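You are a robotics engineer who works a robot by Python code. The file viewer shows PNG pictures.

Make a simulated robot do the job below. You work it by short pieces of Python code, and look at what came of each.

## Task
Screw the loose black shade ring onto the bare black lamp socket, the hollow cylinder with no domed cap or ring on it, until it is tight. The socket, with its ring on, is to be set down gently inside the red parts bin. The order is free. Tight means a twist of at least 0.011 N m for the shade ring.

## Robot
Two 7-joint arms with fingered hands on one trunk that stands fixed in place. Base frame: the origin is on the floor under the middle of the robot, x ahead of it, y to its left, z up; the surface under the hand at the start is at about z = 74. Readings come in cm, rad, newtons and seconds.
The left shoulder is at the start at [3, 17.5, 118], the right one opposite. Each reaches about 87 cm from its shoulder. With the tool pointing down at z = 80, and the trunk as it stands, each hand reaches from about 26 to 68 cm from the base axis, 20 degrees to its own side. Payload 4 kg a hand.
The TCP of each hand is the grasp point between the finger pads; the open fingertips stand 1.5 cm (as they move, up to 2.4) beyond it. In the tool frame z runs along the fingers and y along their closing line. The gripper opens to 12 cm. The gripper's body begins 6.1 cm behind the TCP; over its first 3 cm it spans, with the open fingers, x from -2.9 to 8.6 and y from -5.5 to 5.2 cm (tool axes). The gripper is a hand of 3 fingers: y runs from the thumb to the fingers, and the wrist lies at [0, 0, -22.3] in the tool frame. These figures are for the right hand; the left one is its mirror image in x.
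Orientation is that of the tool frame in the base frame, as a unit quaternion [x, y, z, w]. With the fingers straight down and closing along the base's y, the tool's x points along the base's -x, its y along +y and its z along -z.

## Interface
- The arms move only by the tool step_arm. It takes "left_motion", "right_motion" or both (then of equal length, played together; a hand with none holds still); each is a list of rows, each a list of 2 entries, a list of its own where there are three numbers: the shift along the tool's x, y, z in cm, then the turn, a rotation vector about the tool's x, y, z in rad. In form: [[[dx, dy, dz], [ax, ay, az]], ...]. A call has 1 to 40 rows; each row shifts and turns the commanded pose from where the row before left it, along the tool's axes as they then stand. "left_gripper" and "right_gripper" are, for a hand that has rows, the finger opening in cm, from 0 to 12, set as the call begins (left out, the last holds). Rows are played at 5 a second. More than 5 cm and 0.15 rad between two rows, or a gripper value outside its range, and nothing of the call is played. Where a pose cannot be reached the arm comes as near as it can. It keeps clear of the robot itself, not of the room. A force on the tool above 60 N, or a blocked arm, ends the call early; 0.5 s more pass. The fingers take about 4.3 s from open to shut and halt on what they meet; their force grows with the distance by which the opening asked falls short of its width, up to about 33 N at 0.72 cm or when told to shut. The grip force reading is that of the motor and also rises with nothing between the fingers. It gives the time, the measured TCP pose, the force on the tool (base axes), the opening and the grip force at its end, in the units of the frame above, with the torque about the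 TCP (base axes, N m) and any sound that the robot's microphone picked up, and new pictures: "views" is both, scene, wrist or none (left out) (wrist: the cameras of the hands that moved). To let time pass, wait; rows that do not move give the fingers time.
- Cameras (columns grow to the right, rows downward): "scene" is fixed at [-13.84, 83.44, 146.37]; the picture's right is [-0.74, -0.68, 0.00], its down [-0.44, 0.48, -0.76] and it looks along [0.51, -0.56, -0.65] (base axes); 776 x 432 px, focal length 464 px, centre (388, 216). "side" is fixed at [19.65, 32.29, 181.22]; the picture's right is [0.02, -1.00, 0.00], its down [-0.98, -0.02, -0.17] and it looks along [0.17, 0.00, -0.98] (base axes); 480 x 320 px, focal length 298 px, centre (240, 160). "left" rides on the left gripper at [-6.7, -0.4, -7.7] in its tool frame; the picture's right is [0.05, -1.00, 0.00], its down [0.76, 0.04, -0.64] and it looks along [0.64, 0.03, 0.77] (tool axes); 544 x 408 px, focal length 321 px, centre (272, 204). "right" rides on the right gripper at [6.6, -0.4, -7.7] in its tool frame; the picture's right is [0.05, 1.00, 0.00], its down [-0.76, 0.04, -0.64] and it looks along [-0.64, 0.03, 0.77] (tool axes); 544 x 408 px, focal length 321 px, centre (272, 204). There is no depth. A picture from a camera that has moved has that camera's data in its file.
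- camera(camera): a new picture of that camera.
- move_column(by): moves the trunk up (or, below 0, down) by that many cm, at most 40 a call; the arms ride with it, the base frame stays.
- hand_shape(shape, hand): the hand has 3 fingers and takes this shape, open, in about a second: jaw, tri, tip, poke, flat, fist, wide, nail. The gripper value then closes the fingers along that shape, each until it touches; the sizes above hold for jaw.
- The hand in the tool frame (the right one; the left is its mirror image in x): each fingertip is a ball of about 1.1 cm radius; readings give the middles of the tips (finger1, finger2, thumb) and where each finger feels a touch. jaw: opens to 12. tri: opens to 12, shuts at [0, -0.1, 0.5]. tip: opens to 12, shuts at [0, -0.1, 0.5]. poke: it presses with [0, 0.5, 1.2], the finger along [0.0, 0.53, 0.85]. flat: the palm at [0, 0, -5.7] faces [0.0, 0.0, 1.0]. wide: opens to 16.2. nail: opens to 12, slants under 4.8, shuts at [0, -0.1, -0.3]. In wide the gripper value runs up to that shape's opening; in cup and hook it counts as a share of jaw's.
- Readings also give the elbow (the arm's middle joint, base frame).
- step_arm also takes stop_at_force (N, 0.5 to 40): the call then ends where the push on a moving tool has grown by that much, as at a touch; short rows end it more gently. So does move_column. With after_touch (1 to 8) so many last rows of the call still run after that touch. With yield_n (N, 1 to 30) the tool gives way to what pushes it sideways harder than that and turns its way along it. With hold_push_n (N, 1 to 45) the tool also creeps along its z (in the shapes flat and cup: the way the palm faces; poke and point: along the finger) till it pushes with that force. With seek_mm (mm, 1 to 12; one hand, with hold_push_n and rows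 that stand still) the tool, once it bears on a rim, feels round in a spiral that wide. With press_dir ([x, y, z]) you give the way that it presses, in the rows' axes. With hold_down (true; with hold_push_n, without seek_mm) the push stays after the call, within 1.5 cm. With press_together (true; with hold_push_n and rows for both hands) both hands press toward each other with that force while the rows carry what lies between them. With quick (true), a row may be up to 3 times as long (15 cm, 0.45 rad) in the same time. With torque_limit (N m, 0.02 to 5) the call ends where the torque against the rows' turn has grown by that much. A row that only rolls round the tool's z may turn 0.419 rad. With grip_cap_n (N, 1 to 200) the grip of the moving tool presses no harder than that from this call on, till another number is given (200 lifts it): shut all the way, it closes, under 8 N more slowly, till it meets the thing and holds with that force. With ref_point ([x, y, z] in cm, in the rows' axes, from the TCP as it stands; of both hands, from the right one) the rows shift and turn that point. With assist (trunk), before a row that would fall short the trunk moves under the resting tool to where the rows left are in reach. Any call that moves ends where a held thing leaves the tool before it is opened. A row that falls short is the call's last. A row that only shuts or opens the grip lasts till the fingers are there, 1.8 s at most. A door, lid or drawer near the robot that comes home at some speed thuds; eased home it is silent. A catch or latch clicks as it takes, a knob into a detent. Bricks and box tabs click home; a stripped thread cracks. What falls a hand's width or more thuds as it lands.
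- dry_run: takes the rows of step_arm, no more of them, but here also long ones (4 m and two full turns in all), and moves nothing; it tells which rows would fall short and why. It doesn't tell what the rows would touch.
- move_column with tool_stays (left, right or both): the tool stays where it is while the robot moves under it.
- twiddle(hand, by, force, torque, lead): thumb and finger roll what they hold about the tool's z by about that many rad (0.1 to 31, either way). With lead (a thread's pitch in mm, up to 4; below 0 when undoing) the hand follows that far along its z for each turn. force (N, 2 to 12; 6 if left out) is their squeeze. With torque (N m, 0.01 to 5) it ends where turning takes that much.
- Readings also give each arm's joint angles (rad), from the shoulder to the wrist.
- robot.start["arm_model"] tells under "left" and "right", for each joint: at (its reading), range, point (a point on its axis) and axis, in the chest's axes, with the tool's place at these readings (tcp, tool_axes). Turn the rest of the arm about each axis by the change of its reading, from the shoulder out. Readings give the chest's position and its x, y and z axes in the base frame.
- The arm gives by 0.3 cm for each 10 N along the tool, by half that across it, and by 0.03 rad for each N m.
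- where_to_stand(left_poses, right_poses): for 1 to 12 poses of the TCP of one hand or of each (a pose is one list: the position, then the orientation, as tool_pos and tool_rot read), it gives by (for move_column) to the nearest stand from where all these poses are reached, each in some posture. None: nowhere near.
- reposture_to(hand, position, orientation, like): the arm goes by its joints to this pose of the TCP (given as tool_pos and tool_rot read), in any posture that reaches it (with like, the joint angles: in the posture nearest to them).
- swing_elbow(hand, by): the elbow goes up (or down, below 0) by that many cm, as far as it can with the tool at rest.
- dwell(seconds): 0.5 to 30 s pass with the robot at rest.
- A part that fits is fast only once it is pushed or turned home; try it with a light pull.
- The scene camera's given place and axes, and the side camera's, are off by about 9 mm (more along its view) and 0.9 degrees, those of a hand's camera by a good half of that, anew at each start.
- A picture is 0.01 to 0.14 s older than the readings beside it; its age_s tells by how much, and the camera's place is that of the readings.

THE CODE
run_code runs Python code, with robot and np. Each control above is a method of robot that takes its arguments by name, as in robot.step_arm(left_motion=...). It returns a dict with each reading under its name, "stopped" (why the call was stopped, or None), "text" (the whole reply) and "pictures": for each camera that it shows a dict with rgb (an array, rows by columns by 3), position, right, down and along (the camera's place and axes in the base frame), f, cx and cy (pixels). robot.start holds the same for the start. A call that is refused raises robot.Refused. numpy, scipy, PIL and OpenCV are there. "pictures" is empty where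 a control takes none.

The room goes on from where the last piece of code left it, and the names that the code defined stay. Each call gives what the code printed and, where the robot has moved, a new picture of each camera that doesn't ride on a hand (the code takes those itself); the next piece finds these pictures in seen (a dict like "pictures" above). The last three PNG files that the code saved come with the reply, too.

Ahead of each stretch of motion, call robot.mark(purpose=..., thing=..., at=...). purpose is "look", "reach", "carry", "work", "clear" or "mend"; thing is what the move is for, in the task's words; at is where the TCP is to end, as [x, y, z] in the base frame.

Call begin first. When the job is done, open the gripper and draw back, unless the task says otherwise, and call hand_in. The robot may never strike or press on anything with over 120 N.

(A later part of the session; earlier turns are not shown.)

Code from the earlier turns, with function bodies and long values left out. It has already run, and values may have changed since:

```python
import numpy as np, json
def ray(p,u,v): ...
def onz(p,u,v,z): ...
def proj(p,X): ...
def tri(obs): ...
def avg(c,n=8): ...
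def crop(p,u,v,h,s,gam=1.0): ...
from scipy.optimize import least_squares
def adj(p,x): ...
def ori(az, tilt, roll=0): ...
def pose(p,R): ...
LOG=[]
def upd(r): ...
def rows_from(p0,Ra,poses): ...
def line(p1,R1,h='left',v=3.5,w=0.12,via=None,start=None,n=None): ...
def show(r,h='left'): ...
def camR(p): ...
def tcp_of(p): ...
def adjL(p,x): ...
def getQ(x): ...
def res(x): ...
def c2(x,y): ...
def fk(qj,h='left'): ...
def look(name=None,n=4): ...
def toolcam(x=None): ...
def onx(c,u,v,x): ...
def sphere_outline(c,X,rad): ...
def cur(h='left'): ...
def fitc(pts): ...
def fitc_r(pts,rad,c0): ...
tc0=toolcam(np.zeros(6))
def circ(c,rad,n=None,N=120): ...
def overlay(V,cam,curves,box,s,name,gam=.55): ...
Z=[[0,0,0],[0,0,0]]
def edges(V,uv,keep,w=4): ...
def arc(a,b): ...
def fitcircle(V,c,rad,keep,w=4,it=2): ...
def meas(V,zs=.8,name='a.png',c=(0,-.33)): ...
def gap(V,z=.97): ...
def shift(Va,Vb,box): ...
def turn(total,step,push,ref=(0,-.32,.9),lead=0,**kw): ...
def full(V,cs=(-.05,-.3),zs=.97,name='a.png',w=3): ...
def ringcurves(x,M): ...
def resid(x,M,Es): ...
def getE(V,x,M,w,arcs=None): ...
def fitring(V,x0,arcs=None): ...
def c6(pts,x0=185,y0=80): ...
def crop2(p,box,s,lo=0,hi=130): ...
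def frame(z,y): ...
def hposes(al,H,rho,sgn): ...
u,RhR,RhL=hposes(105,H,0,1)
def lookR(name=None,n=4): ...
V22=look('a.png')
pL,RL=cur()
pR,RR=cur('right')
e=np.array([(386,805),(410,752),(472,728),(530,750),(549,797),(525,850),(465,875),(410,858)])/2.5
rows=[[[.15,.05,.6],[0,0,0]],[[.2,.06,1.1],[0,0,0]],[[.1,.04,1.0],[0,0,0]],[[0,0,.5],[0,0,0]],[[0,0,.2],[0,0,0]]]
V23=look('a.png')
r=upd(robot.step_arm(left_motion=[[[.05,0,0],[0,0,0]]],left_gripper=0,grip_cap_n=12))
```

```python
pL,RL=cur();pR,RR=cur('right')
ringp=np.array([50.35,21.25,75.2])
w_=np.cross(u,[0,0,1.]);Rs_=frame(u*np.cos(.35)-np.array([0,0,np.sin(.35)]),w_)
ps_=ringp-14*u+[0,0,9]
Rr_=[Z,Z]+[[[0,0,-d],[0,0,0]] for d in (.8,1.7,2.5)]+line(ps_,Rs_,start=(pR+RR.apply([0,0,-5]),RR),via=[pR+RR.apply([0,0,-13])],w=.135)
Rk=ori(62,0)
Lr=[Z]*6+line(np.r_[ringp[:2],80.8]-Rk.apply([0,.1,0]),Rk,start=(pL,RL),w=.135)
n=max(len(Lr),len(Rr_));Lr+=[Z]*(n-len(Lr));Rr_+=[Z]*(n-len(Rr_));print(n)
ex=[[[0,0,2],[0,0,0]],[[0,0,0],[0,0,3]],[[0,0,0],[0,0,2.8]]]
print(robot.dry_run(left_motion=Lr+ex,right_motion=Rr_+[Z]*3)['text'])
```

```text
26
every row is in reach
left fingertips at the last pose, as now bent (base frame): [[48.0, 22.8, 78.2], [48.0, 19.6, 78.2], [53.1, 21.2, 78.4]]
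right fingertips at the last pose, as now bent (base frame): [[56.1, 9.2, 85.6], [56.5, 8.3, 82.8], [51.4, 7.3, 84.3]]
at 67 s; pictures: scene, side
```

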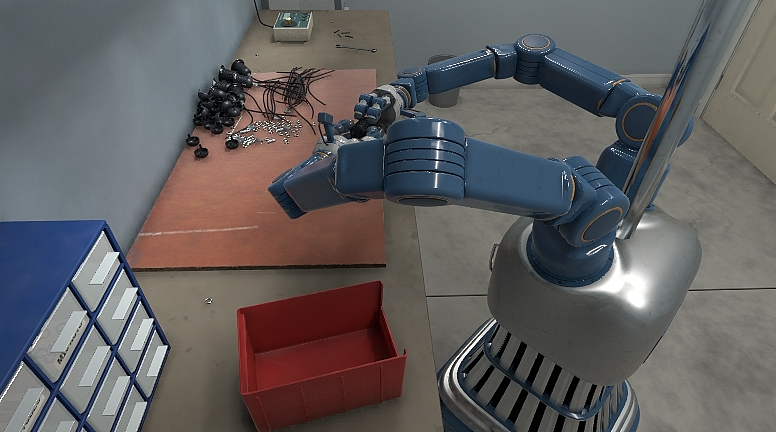

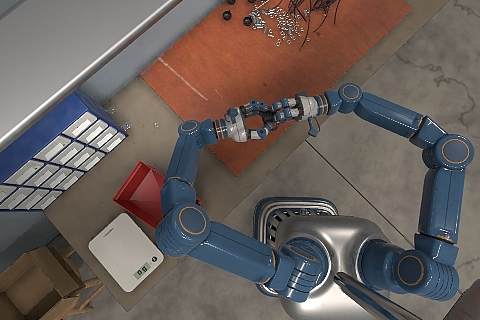

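```python
robot.mark(purpose='clear',thing='bare black lamp socket (right hand lets go)',at=ps_.round(1).tolist())
r=upd(robot.step_arm(right_motion=[Z],right_gripper=4.8)); print(r['stopped'],r.get('right_touch'),r.get('left_touch'))
robot.mark(purpose='carry',thing='bare black lamp socket to the shade ring',at=[50.4,21.2,79.2])
r=upd(robot.step_arm(left_motion=Lr[2:],right_motion=Rr_[2:],right_gripper=7)); print(r['text'])
V25=look('a.png');W5=lookR('b.png')
```

```text
None None [[-1.21, 1.66, 0.42], [0.97, 1.82, 0.52], [0.06, -1.65, 0.29]]
t: 74.0
left_tool_pos: [50.69, 21.27, 80.76]
left_tool_rot: [-0.518, 0.856, 0.002, 0.003]
left_wrist_force: [0.2, 1.1, -0.2]
left_ft_torque: [-0.02, -0.02, -0.02]
left_grip_width: 3.04
left_grasp_force: 11.8
left_shape: jaw
left_fingertips: [[-1.42, 2.36, 0.54], [1.6, 2.36, 0.58], [-0.06, -2.55, 0.23]]
left_touch: [[-1.14, 1.66, 0.38], [0.99, 1.81, 0.46], [0.05, -1.69, 0.22]]
left_joint angles: [-0.517, 0.801, -0.808, 1.688, 0.267, 0.81, 2.374]
left_elbow: [26.43, 14.73, 121.32]
right_tool_pos: [54.09, 7.76, 84.4]
right_tool_rot: [0.499, 0.647, 0.351, -0.457]
right_wrist_force: [-0.4, 0.9, -0.2]
right_ft_torque: [-0.01, -0.01, -0.05]
right_grip_width: 6.95
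right_grasp_force: 0.1
right_shape: jaw
right_fingertips: [[1.54, 4.48, 0.46], [-1.59, 4.44, 0.46], [-0.07, -4.71, 0.28]]
right_joint angles: [0.22, 1.189, 0.504, 1.194, 0.429, 1.126, -0.403]
right_elbow: [34.59, -25.67, 104.98]
left joints allow a turn about the tool's z of: [6.283, -1.222]
right joints allow a turn about the tool's z of: [3.665, -3.316]
trunk travel left (down, up): [-4.1, 49.9]
chest position: [-0.05, 0.1, 97.86]
chest axes: [[1.0, -0.0001, -0.0004], [0.0001, 1.0, -0.0001], [0.0004, 0.0001, 1.0]]
settled [50.43 21.26 80.66] z axis [ 0.006  0.003 -1.   ] y axis [-0.886  0.464 -0.004]
settled R [54.22  7.81 84.48] [-0.247  0.908 -0.337]
at 74 s; pictures: scene, side, a.png, b.png
```

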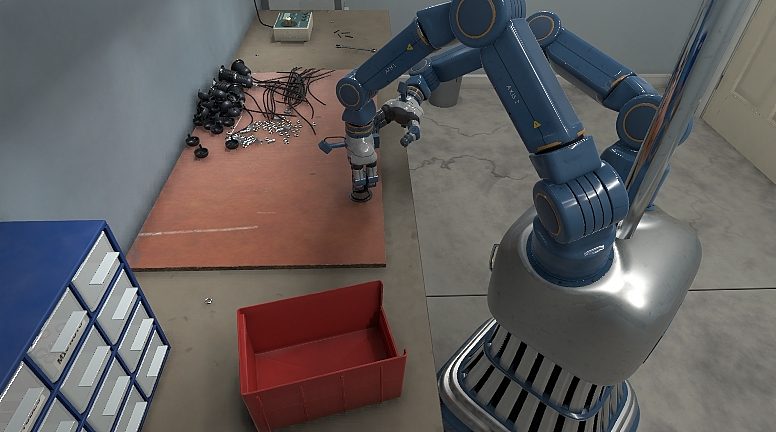

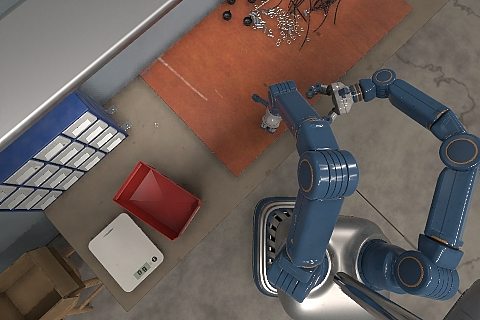

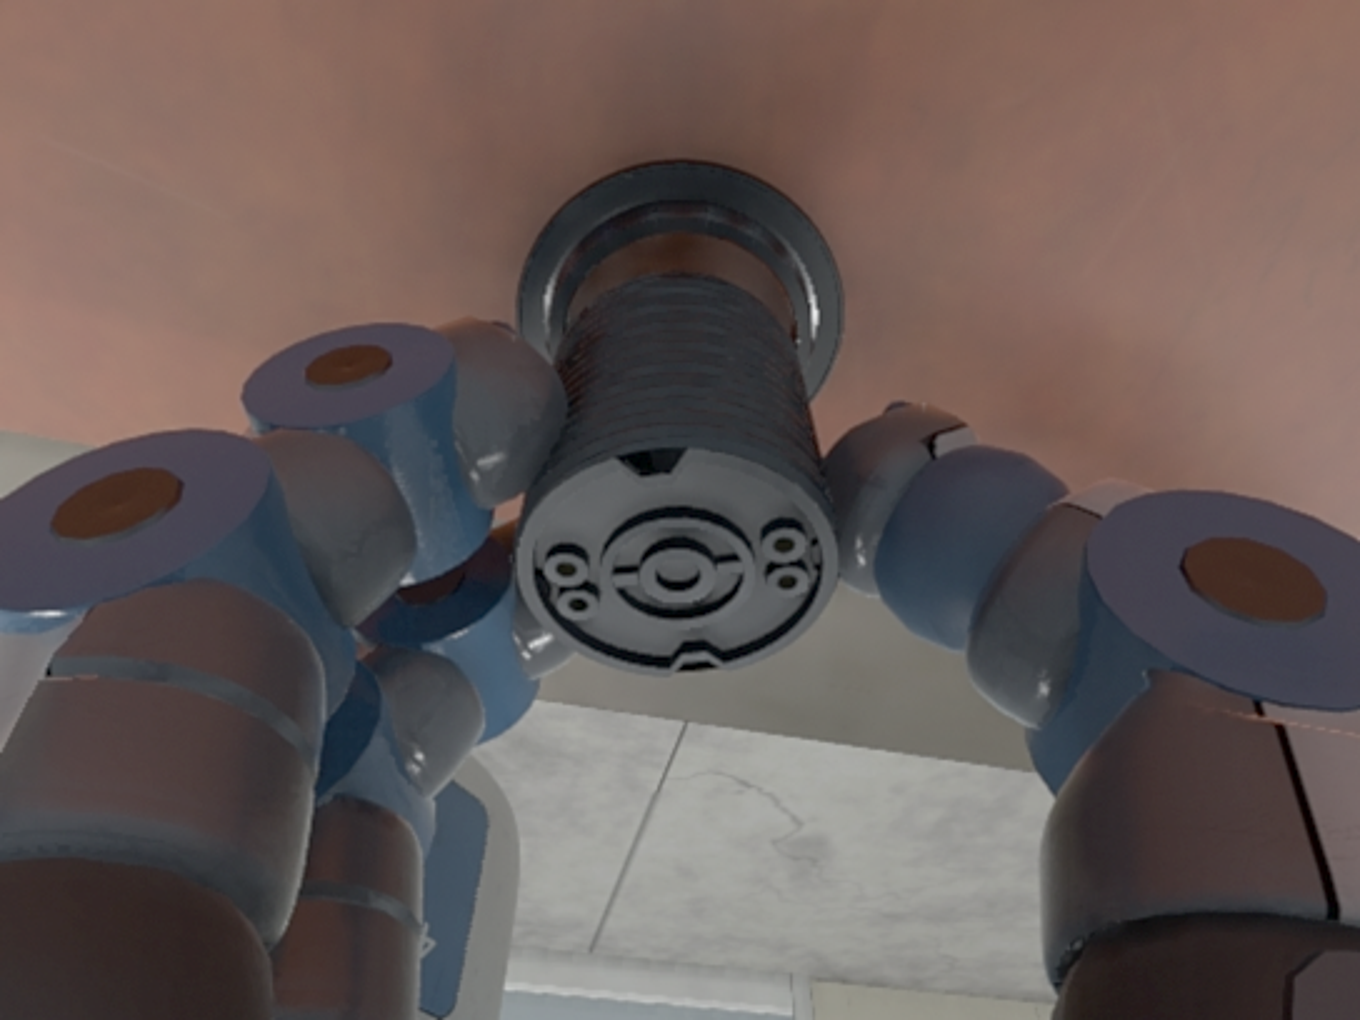

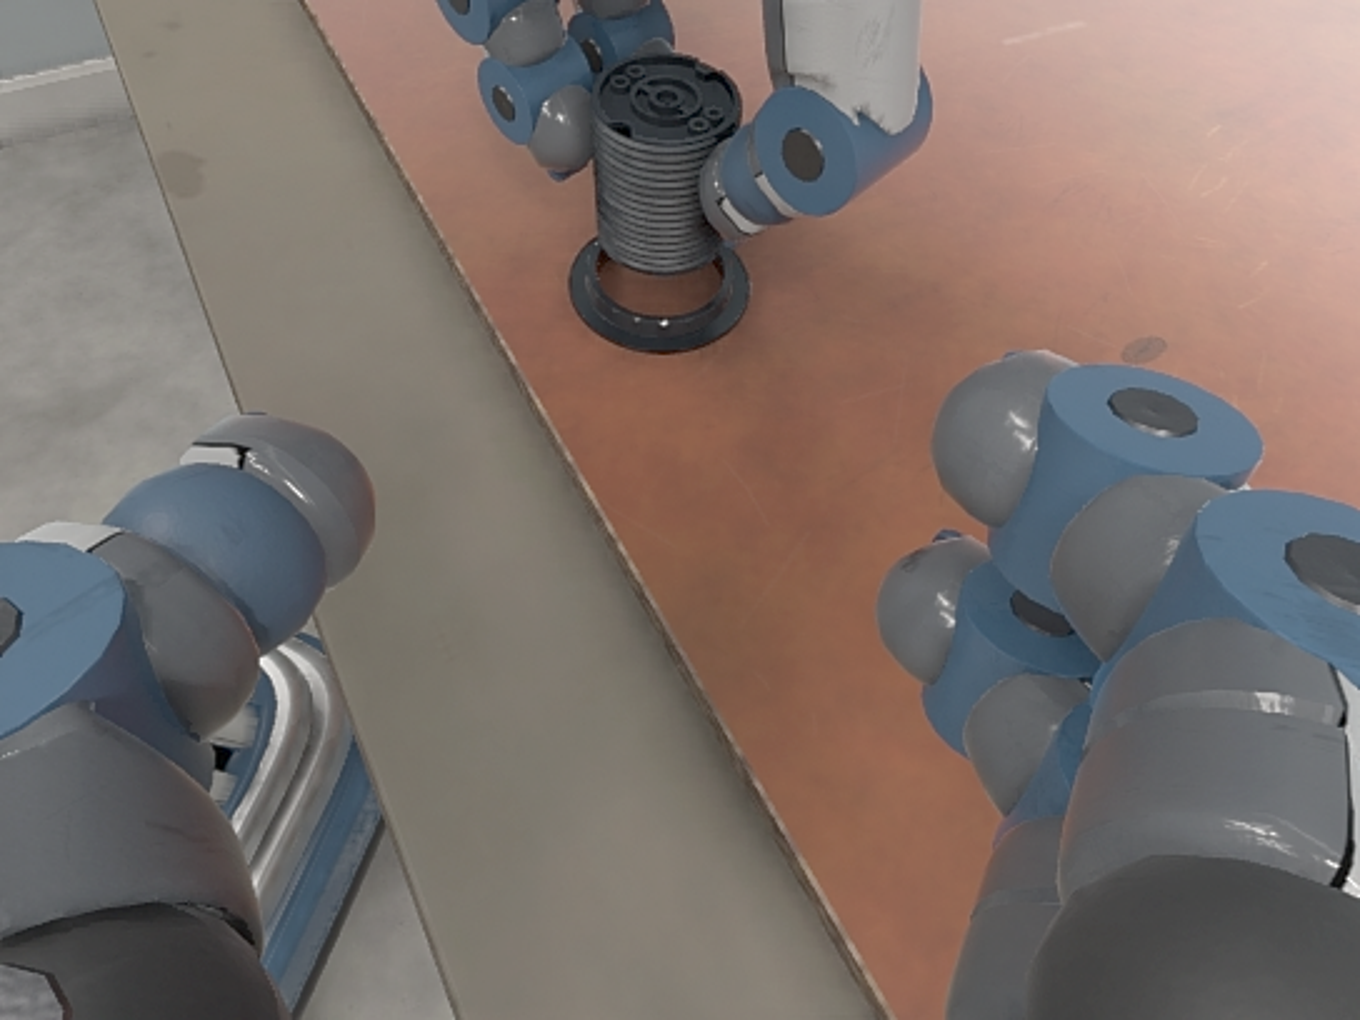

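```python
def fitcircle2(V,cam,c,rad,keep,w=4,fixr=True,freez=False):
    c=np.array(c,float)
    for i in range(3):
        E=edges(V,proj(cam,circ(c,rad)),keep,[w,2,1.3][i])
        def rs(x):
            X=np.array([onz(cam,a,b,x[3] if freez else c[2]) for a,b in E])[:,:2]
            return np.linalg.norm(X-x[:2],axis=1)-(rad if fixr else x[2])
        o=least_squares(rs,[c[0],c[1],rad,c[2]],loss='soft_l1',f_scale=.01)
        c[:2]=o.x[:2]
        if not fixr: rad=o.x[2]
        if freez: c[2]=o.x[3]
    return c.round(3),round(float(rad),3),float(np.median(np.abs(o.fun)).round(4))
def align(V,W,zb,c0=(-.1,0),w=5):
    top=fitcircle2(V,tc0,[.05,.05,-.75],1.95,arc(-100,60)|arc(200,260),freez=True)
    mouth=fitcircle2(V,tc0,[0,.05,top[0][2]+4.2],1.95,arc(125,240),w=w)
    fl=fitcircle2(V,tc0,[*c0,zb],2.896,arc(100,270),w=w)
    flz=fitcircle2(V,tc0,fl[0],2.896,arc(100,280),w=2,freez=True)
    print('L top',top,'\n  mouth',mouth,'\n  flange',fl,flz)
    overlay(V,tc0,[circ(*top[:2]),circ(*mouth[:2]),circ(*fl[:2])],(180,50,365,280),5,'a.png')
    e=onz(W,264,115.5,75.2);zm=75.2+zb-mouth[0][2]
    f2=fitcircle2(W,W,e,2.896,arc(170,40),w=4,fixr=False);k=f2[1]/2.896
    m2=fitcircle2(W,W,[*f2[0][:2],75.2+(zm-75.2)*k],1.95*k,arc(215,355),w=4)
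    t2=fitcircle2(W,W,[*m2[0][:2],75.2+(zm+4.2-75.2)*k],1.95*k,arc(0,359),w=4)
    print('R flange',f2,'\n  mouth',m2,'\n  top',t2)
    print('  mouth-ring lateral(w), along(u):',((m2[0]-f2[0])@w_).round(3),((m2[0]-f2[0])@u).round(3),' top-mouth',((t2[0]-m2[0])@w_).round(3),((t2[0]-m2[0])@u).round(3))
    dL=V['pose'][1].apply(np.r_[(mouth[0]-fl[0])[:2],0]);print('  from left cam:',(dL@w_).round(3),(dL@u).round(3))
    overlay(W,W,[circ(*t2[:2]),circ(*m2[:2]),circ(*f2[:2])],(205,10,325,150),8,'b.png')
align(V25,W5,5.5)
```

```text
L top (array([ 0.451,  0.058, -0.325]), 1.95, 0.0141) 
  mouth (array([0.224, 0.058, 3.875]), 1.95, 0.009) 
  flange (array([ 0.034, -0.006,  5.5  ]), 2.896, 0.0066) (array([-0.016, -0.008,  5.297]), 2.896, 0.0037)
R flange (array([50.262, 20.839, 75.2  ]), 2.83, 0.0118) 
  mouth (array([50.589, 20.824, 76.788]), 1.906, 0.031) 
  top (array([50.618, 21.037, 80.892]), 1.906, 0.0418)
  mouth-ring lateral(w), along(u): 0.312 -0.099  top-mouth 0.083 0.198
  from left cam: -0.176 -0.096
at 74 s; pictures: a.png, b.png
```

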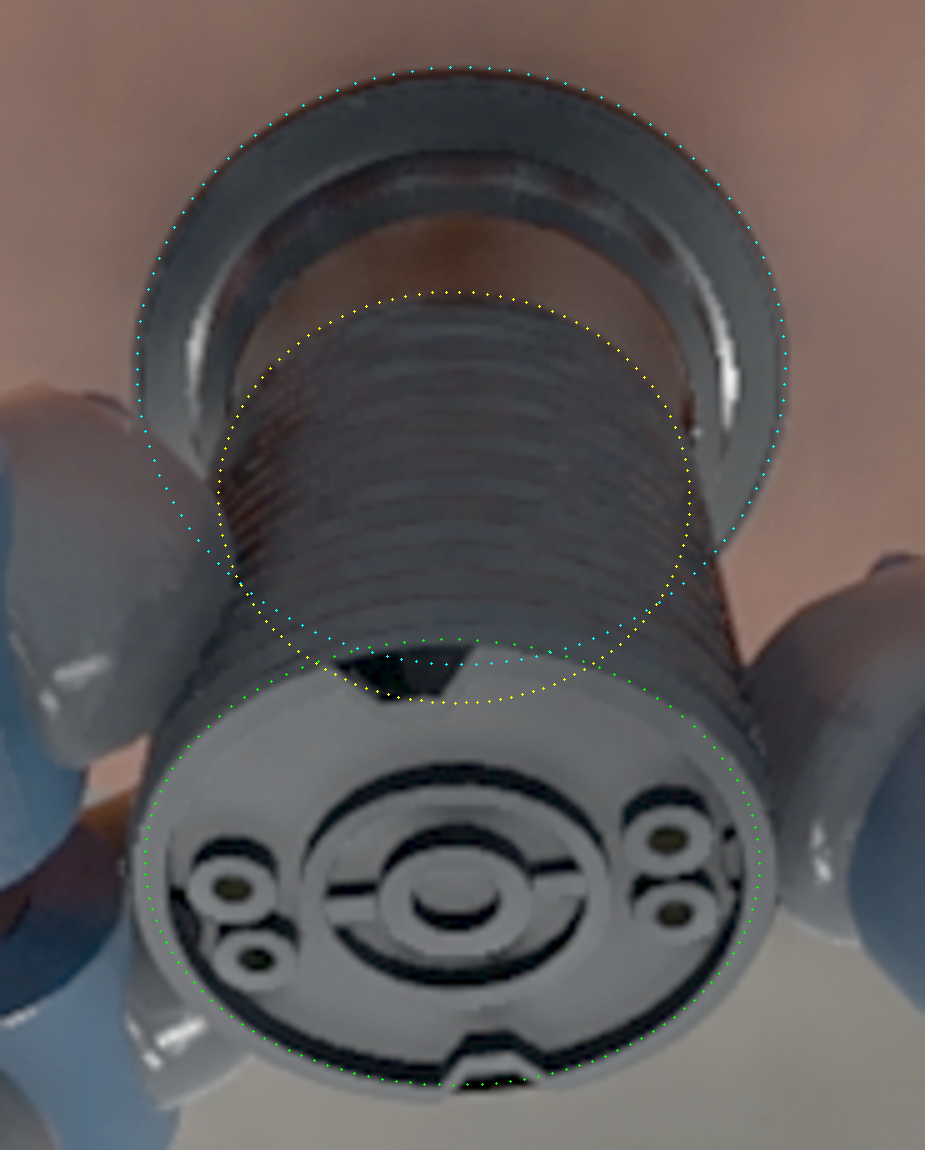

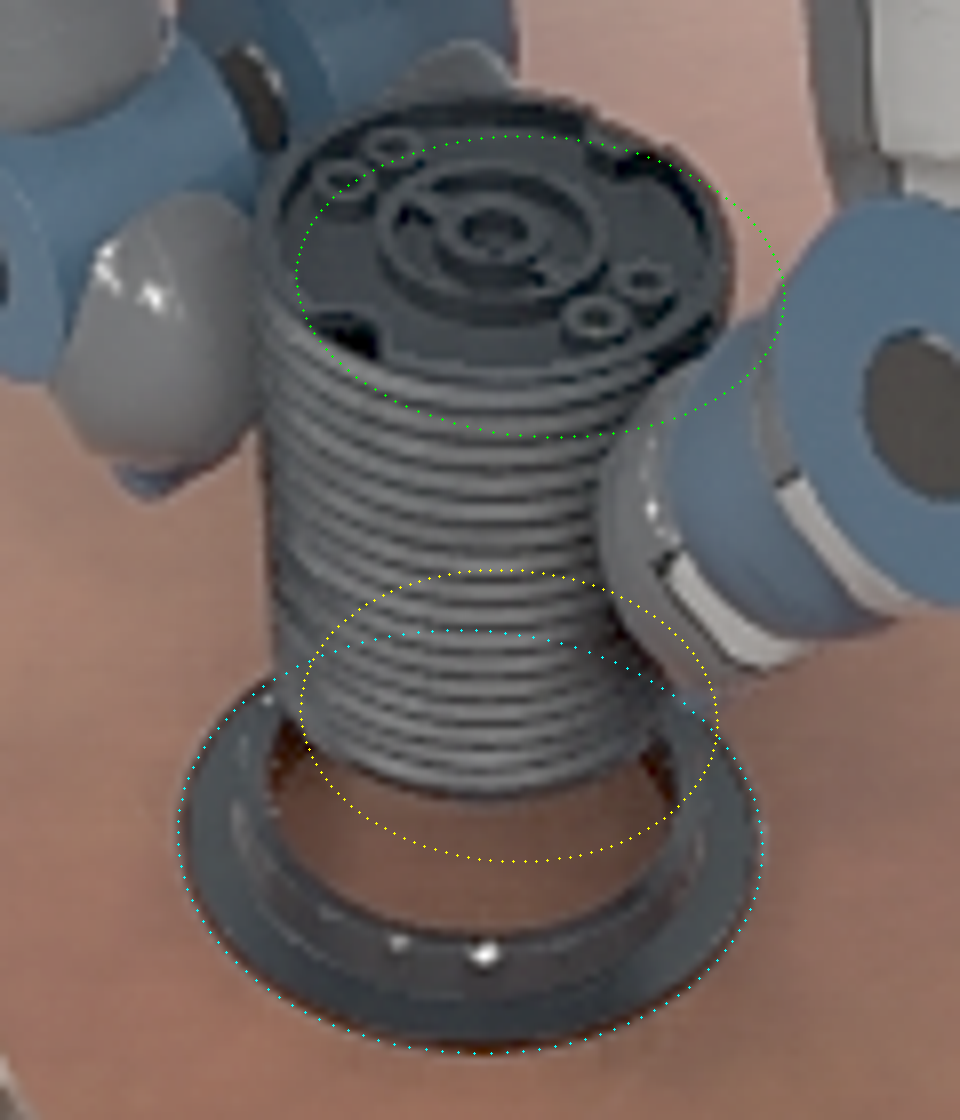

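```python
def align(V,W,zb,c0=(0,0),w=4):
    top=fitcircle2(V,tc0,[.09,.06,-.75],1.95,arc(-90,45),w=2,freez=True)
    mouth=fitcircle2(V,tc0,[0.04,.05,3.45],1.95,arc(125,240),w=2)
    fl=fitcircle2(V,tc0,[*c0,zb],2.896,arc(110,270),w=w)
    flz=fitcircle2(V,tc0,fl[0],2.896,arc(110,280),w=2,freez=True)
    print('L top',top,'\n  mouth',mouth,'\n  flange',fl,flz)
    overlay(V,tc0,[circ(*top[:2]),circ(*mouth[:2]),circ(*fl[:2])],(180,50,365,280),5,'a.png')
    e=onz(W,264,115.5,75.2);zm=75.2+zb-mouth[0][2]
    f2=fitcircle2(W,W,e,2.83,arc(170,40),w=4,fixr=False);k=f2[1]/2.896
    m2=fitcircle2(W,W,[*f2[0][:2],75.2+(zm-75.2)*k],1.95*k,arc(215,355),w=3)
    t2=fitcircle2(W,W,[*m2[0][:2],75.2+(zm+4.2-75.2)*k],1.95*k,arc(0,200),w=4)
    print('R flange',f2,'\n  mouth',m2,'\n  top',t2)
    print('  mouth-ring lateral(w), along(u):',((m2[0]-f2[0])@w_).round(3),((m2[0]-f2[0])@u).round(3),' top-mouth',((t2[0]-m2[0])@w_).round(3),((t2[0]-m2[0])@u).round(3))
    dL=V['pose'][1].apply(np.r_[(mouth[0]-fl[0])[:2],0]);print('  from left cam:',(dL@w_).round(3),(dL@u).round(3))
    overlay(W,W,[circ(*t2[:2]),circ(*m2[:2]),circ(*f2[:2])],(205,10,325,150),8,'b.png')
align(V25,W5,5.5)
```

```text
L top (array([-0.033,  0.037, -0.877]), 1.95, 0.0089) 
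  mouth (array([0.056, 0.042, 3.45 ]), 1.95, 0.0082) 
  flange (array([ 0.034, -0.01 ,  5.5  ]), 2.896, 0.0068) (array([-0.013, -0.009,  5.31 ]), 2.896, 0.0033)
R flange (array([50.262, 20.839, 75.2  ]), 2.83, 0.0117) 
  mouth (array([50.139, 21.147, 77.203]), 1.906, 0.0108) 
  top (array([50.288, 20.734, 81.308]), 1.906, 0.0322)
  mouth-ring lateral(w), along(u): -0.039 0.329  top-mouth 0.037 -0.437
  from left cam: -0.053 0.019
at 74 s; pictures: a.png, b.png
```

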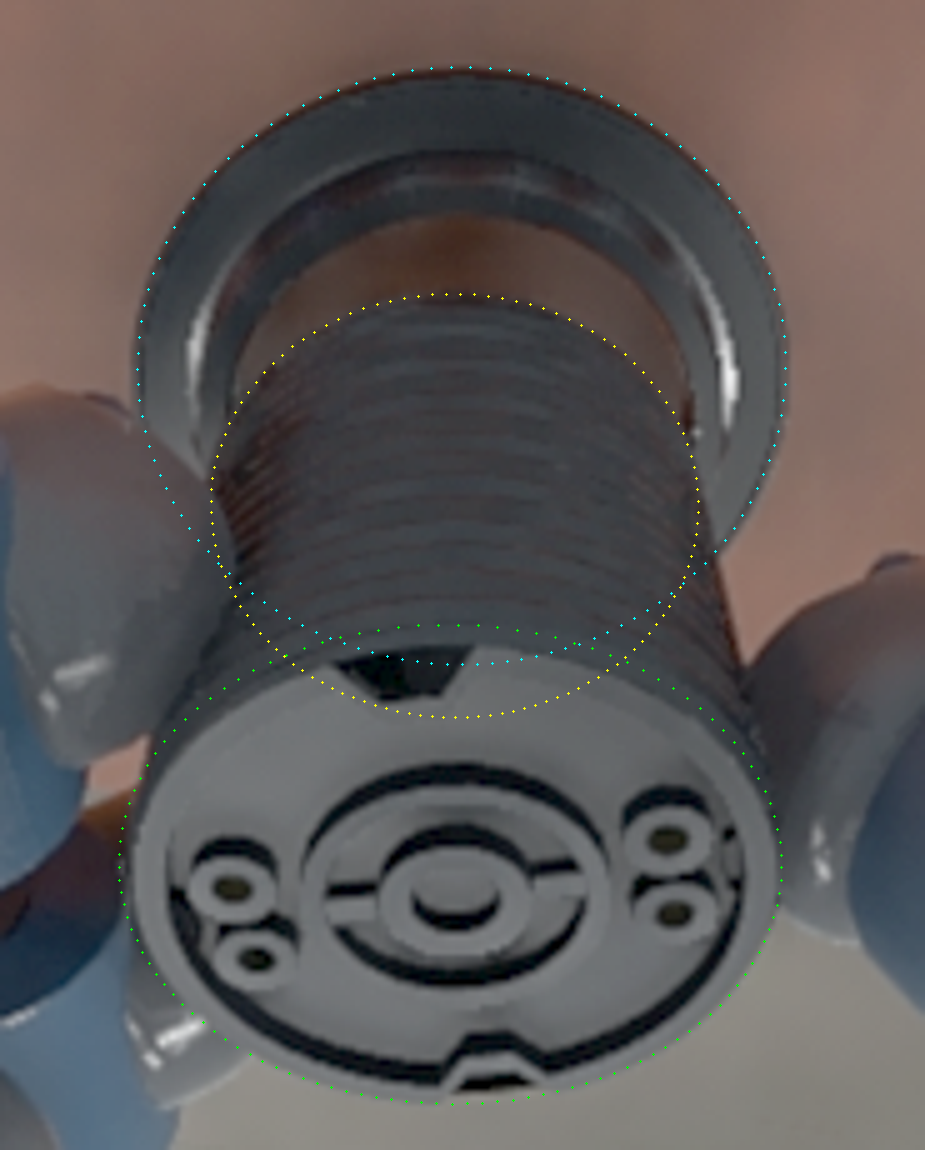

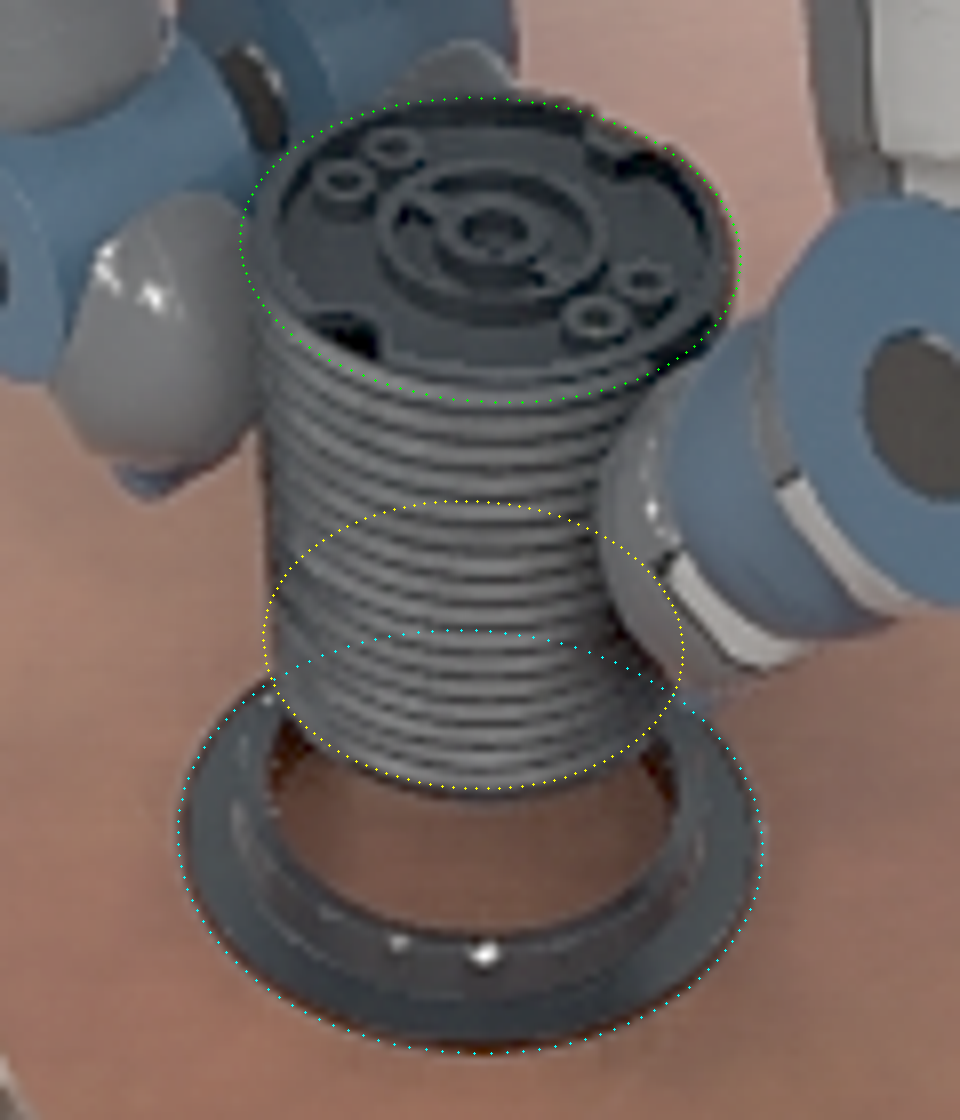

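```python
r=upd(robot.step_arm(left_motion=[[[-.01,-.02,.35],[0,0,0]],[[-.01,-.02,.45],[0,0,0]],[[0,0,.3],[0,0,0]]])); show(r)
V26=look();W6=lookR();align(V26,W6,4.4,w=6)
```

```text
t: 75.7
left_tool_pos: [50.52, 21.37, 79.43]
left_tool_rot: [-0.517, 0.856, 0.001, 0.003]
left_wrist_force: [0.2, -0.5, -0.3]
left_ft_torque: [0.0, 0.02, 0.01]
left_grip_width: 3.04
left_grasp_force: 11.7
left_shape: jaw
left_fingertips: [[-1.42, 2.36, 0.54], [1.6, 2.36, 0.58], [-0.06, -2.55, 0.23]]
left_touch: [[-1.08, 1.77, 0.38], [1.07, 1.78, 0.54], [0.12, -1.66, 0.25]]
left_joint angles: [-0.501, 0.815, -0.796, 1.7, 0.278, 0.78, 2.363]
left_elbow: [27.08, 15.14, 121.38]
left joints allow a turn about the tool's z of: [6.283, -1.222]
trunk travel left (down, up): [-4.1, 49.9]
chest position: [-0.04, 0.09, 97.86]
settled [50.4  21.34 79.54] z axis [ 0.006  0.    -1.   ] y axis [-0.885  0.466 -0.006]
settled R [54.23  7.8  84.47] [-0.247  0.908 -0.337]
L top (array([-0.017,  0.036, -0.866]), 1.95, 0.0086) 
  mouth (array([0.041, 0.06 , 3.45 ]), 1.95, 0.0038) 
  flange (array([ 0.094, -0.19 ,  4.4  ]), 2.896, 0.0082) (array([ 0.005, -0.189,  4.084]), 2.896, 0.0034)
R flange (array([50.269, 20.827, 75.2  ]), 2.826, 0.0125) 
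  mouth (array([50.046, 21.09 , 76.127]), 1.903, 0.0173) 
  top (array([50.172, 20.635, 80.226]), 1.903, 0.031)
  mouth-ring lateral(w), along(u): -0.147 0.312  top-mouth 0.004 -0.472
  from left cam: -0.148 0.209
at 76 s; pictures: scene, side, a.png, b.png
```

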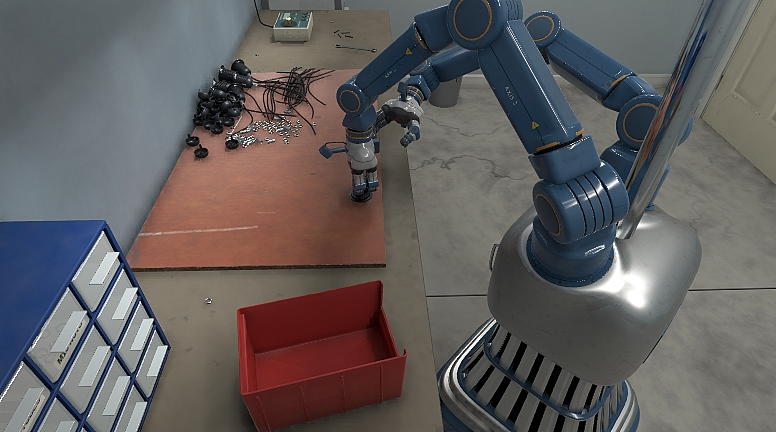

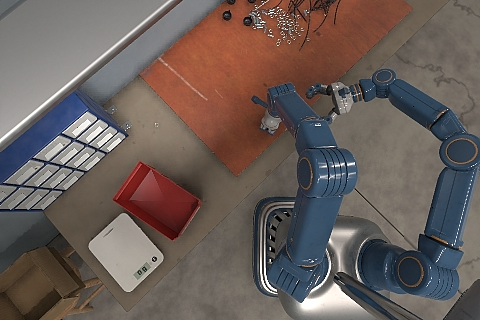

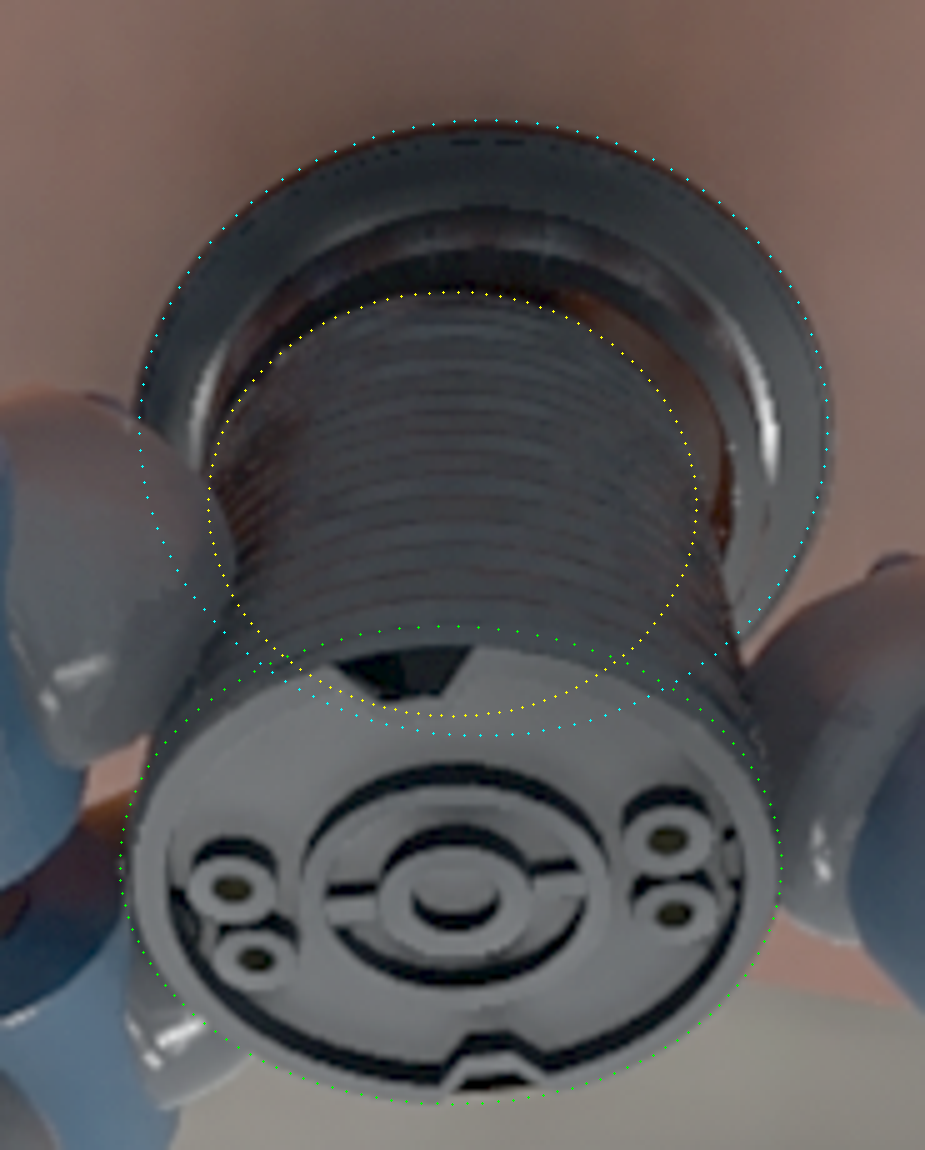

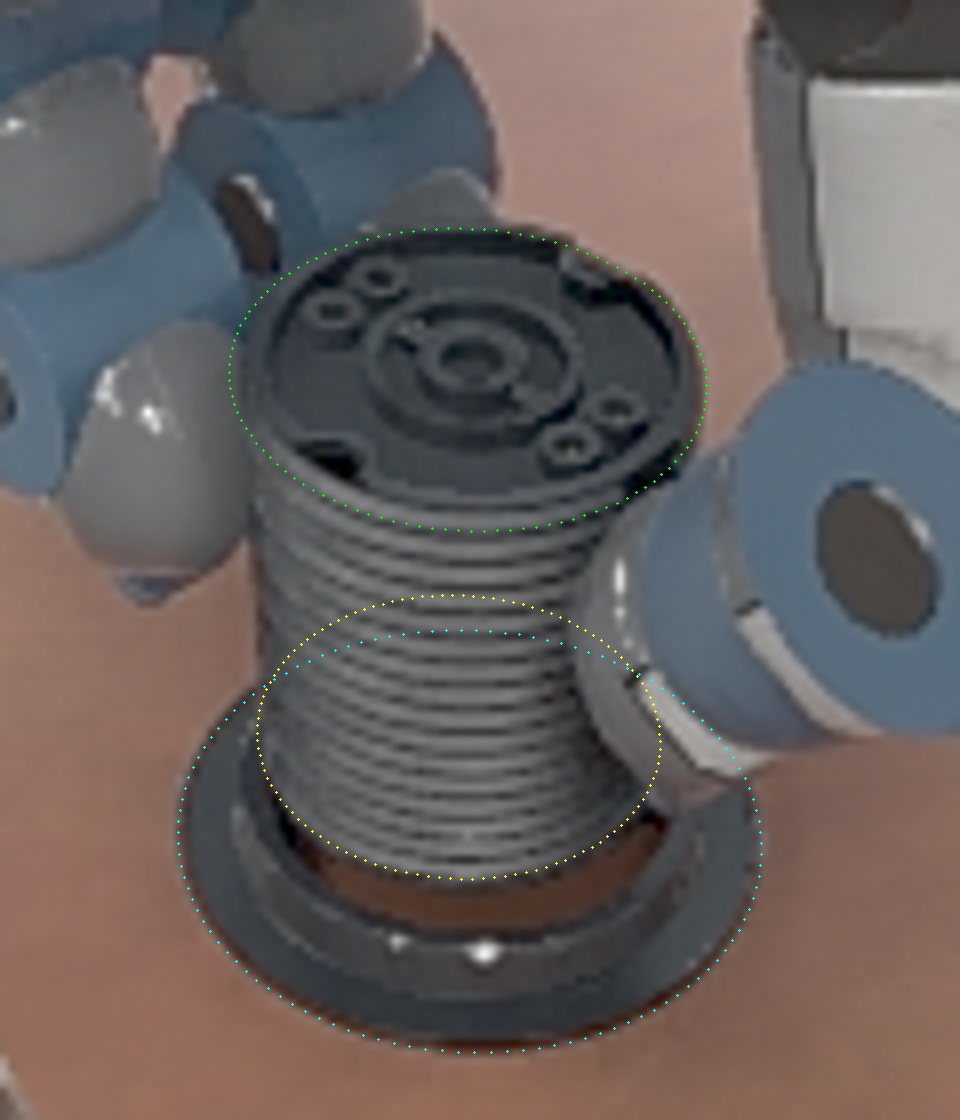

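```python
r=upd(robot.step_arm(left_motion=[[[.02,-.12,0],[0,0,0]],[[.02,-.11,0.0],[0,0,0]]])); print(r['left_tool_pos'],r['left_wrist_force'])
V27=look();W7=lookR();align(V27,W7,4.4,c0=(.05,.03),w=6)
```

```text
[50.75, 20.92, 79.65] [1.5, 1.2, 0.7]
settled [50.72 20.99 79.56] z axis [ 0.007  0.002 -1.   ] y axis [-0.886  0.464 -0.005]
settled R [54.22  7.81 84.47] [-0.247  0.908 -0.337]
L top (array([-0.026,  0.036, -0.873]), 1.95, 0.0061) 
  mouth (array([0.039, 0.047, 3.45 ]), 1.95, 0.0041) 
  flange (array([-0.158,  0.182,  4.4  ]), 2.896, 0.0054) (array([-0.201,  0.181,  4.238]), 2.896, 0.0032)
R flange (array([50.266, 20.82 , 75.2  ]), 2.822, 0.014) 
  mouth (array([50.227, 20.878, 76.126]), 1.9, 0.0163) 
  top (array([50.371, 20.503, 80.218]), 1.9, 0.0328)
  mouth-ring lateral(w), along(u): -0.023 0.066  top-mouth 0.042 -0.399
  from left cam: -0.034 -0.236
at 77 s; pictures: scene, side, a.png, b.png
```

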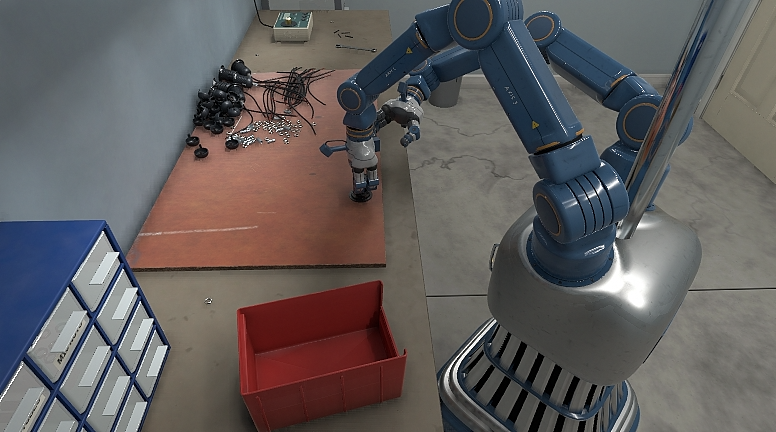

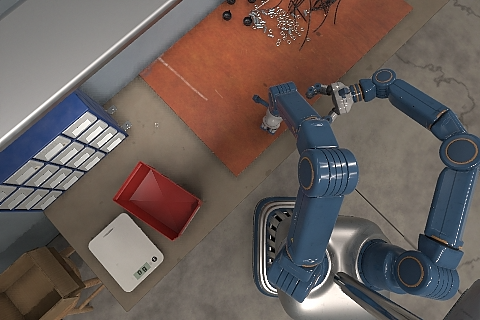

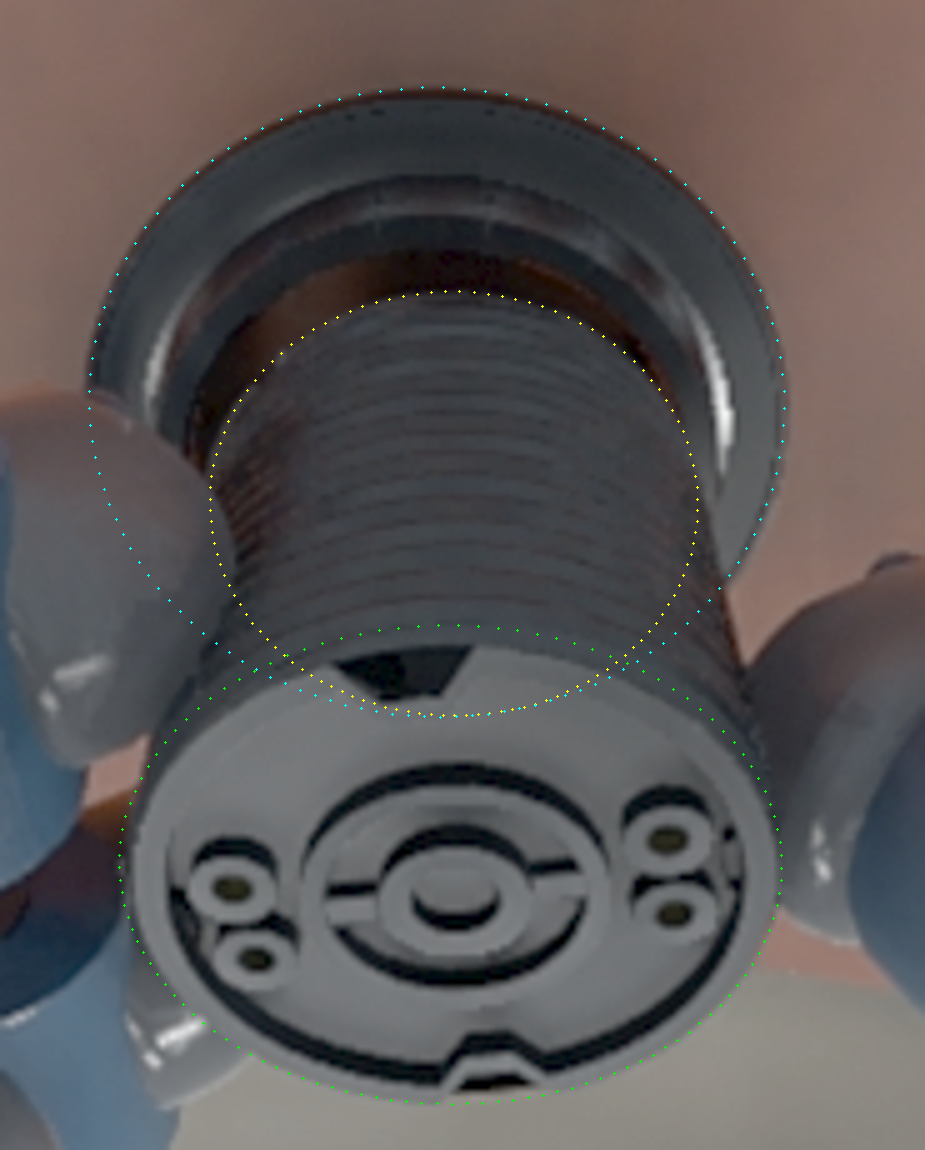

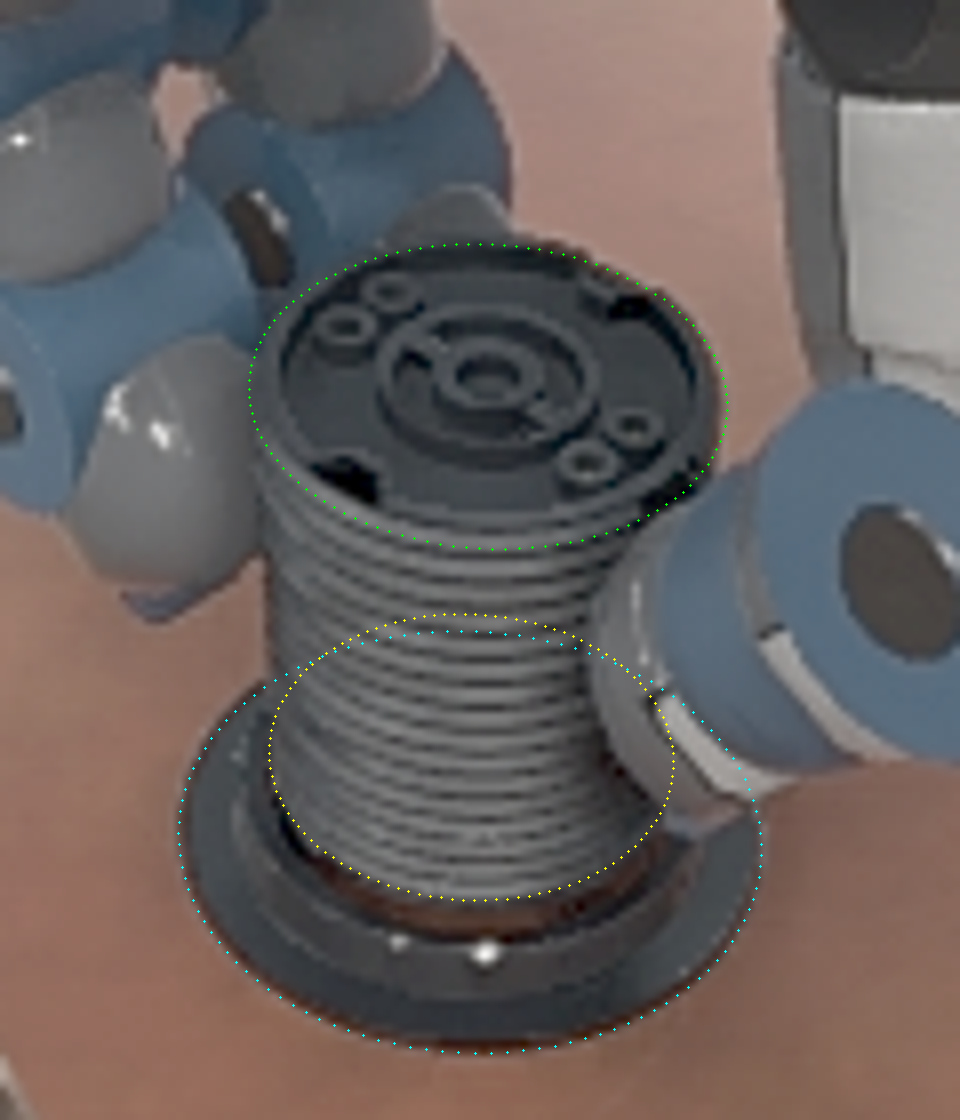

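```python
def nudge(db):
    R=cur()[1];return upd(robot.step_arm(left_motion=[[R.inv().apply(db).tolist(),[0,0,0]]]))
r=nudge([-.03,.09,-.03]); print(r['left_tool_pos'],r['left_wrist_force'])
for l in LOG[-4:]: print(l['left_joint angles'],fk(l['left_joint angles'])[0].round(2))
V28=look();W8=lookR();align(V28,W8,4.35,c0=(0,.08),w=6)
```

```text
[50.69, 21.11, 79.6] [0.3, 0.5, -0.9]
[-0.517, 0.801, -0.808, 1.688, 0.267, 0.81, 2.374] [ 50.56  21.27 -17.15]
[-0.501, 0.815, -0.796, 1.7, 0.278, 0.78, 2.363] [ 50.42  21.37 -18.29]
[-0.506, 0.82, -0.796, 1.689, 0.279, 0.789, 2.37] [ 50.67  21.03 -18.14]
[-0.504, 0.82, -0.796, 1.691, 0.279, 0.785, 2.368] [ 50.66  21.15 -18.22]
settled [50.54 21.06 79.58] z axis [ 0.006  0.    -1.   ] y axis [-0.885  0.465 -0.005]
settled R [54.23  7.8  84.47] [-0.247  0.908 -0.337]
L top (array([-0.022,  0.035, -0.869]), 1.95, 0.0071) 
  mouth (array([0.039, 0.047, 3.45 ]), 1.95, 0.0043) 
  flange (array([-0.071,  0.124,  4.35 ]), 2.896, 0.0064) (array([-0.121,  0.125,  4.161]), 2.896, 0.0031)
R flange (array([50.266, 20.833, 75.2  ]), 2.829, 0.0132) 
  mouth (array([50.203, 20.94 , 76.079]), 1.905, 0.0309) 
  top (array([50.358, 20.543, 80.182]), 1.905, 0.0341)
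  mouth-ring lateral(w), along(u): -0.033 0.12  top-mouth 0.047 -0.424
  from left cam: -0.018 -0.133
at 77 s; pictures: scene, side, a.png, b.png
```

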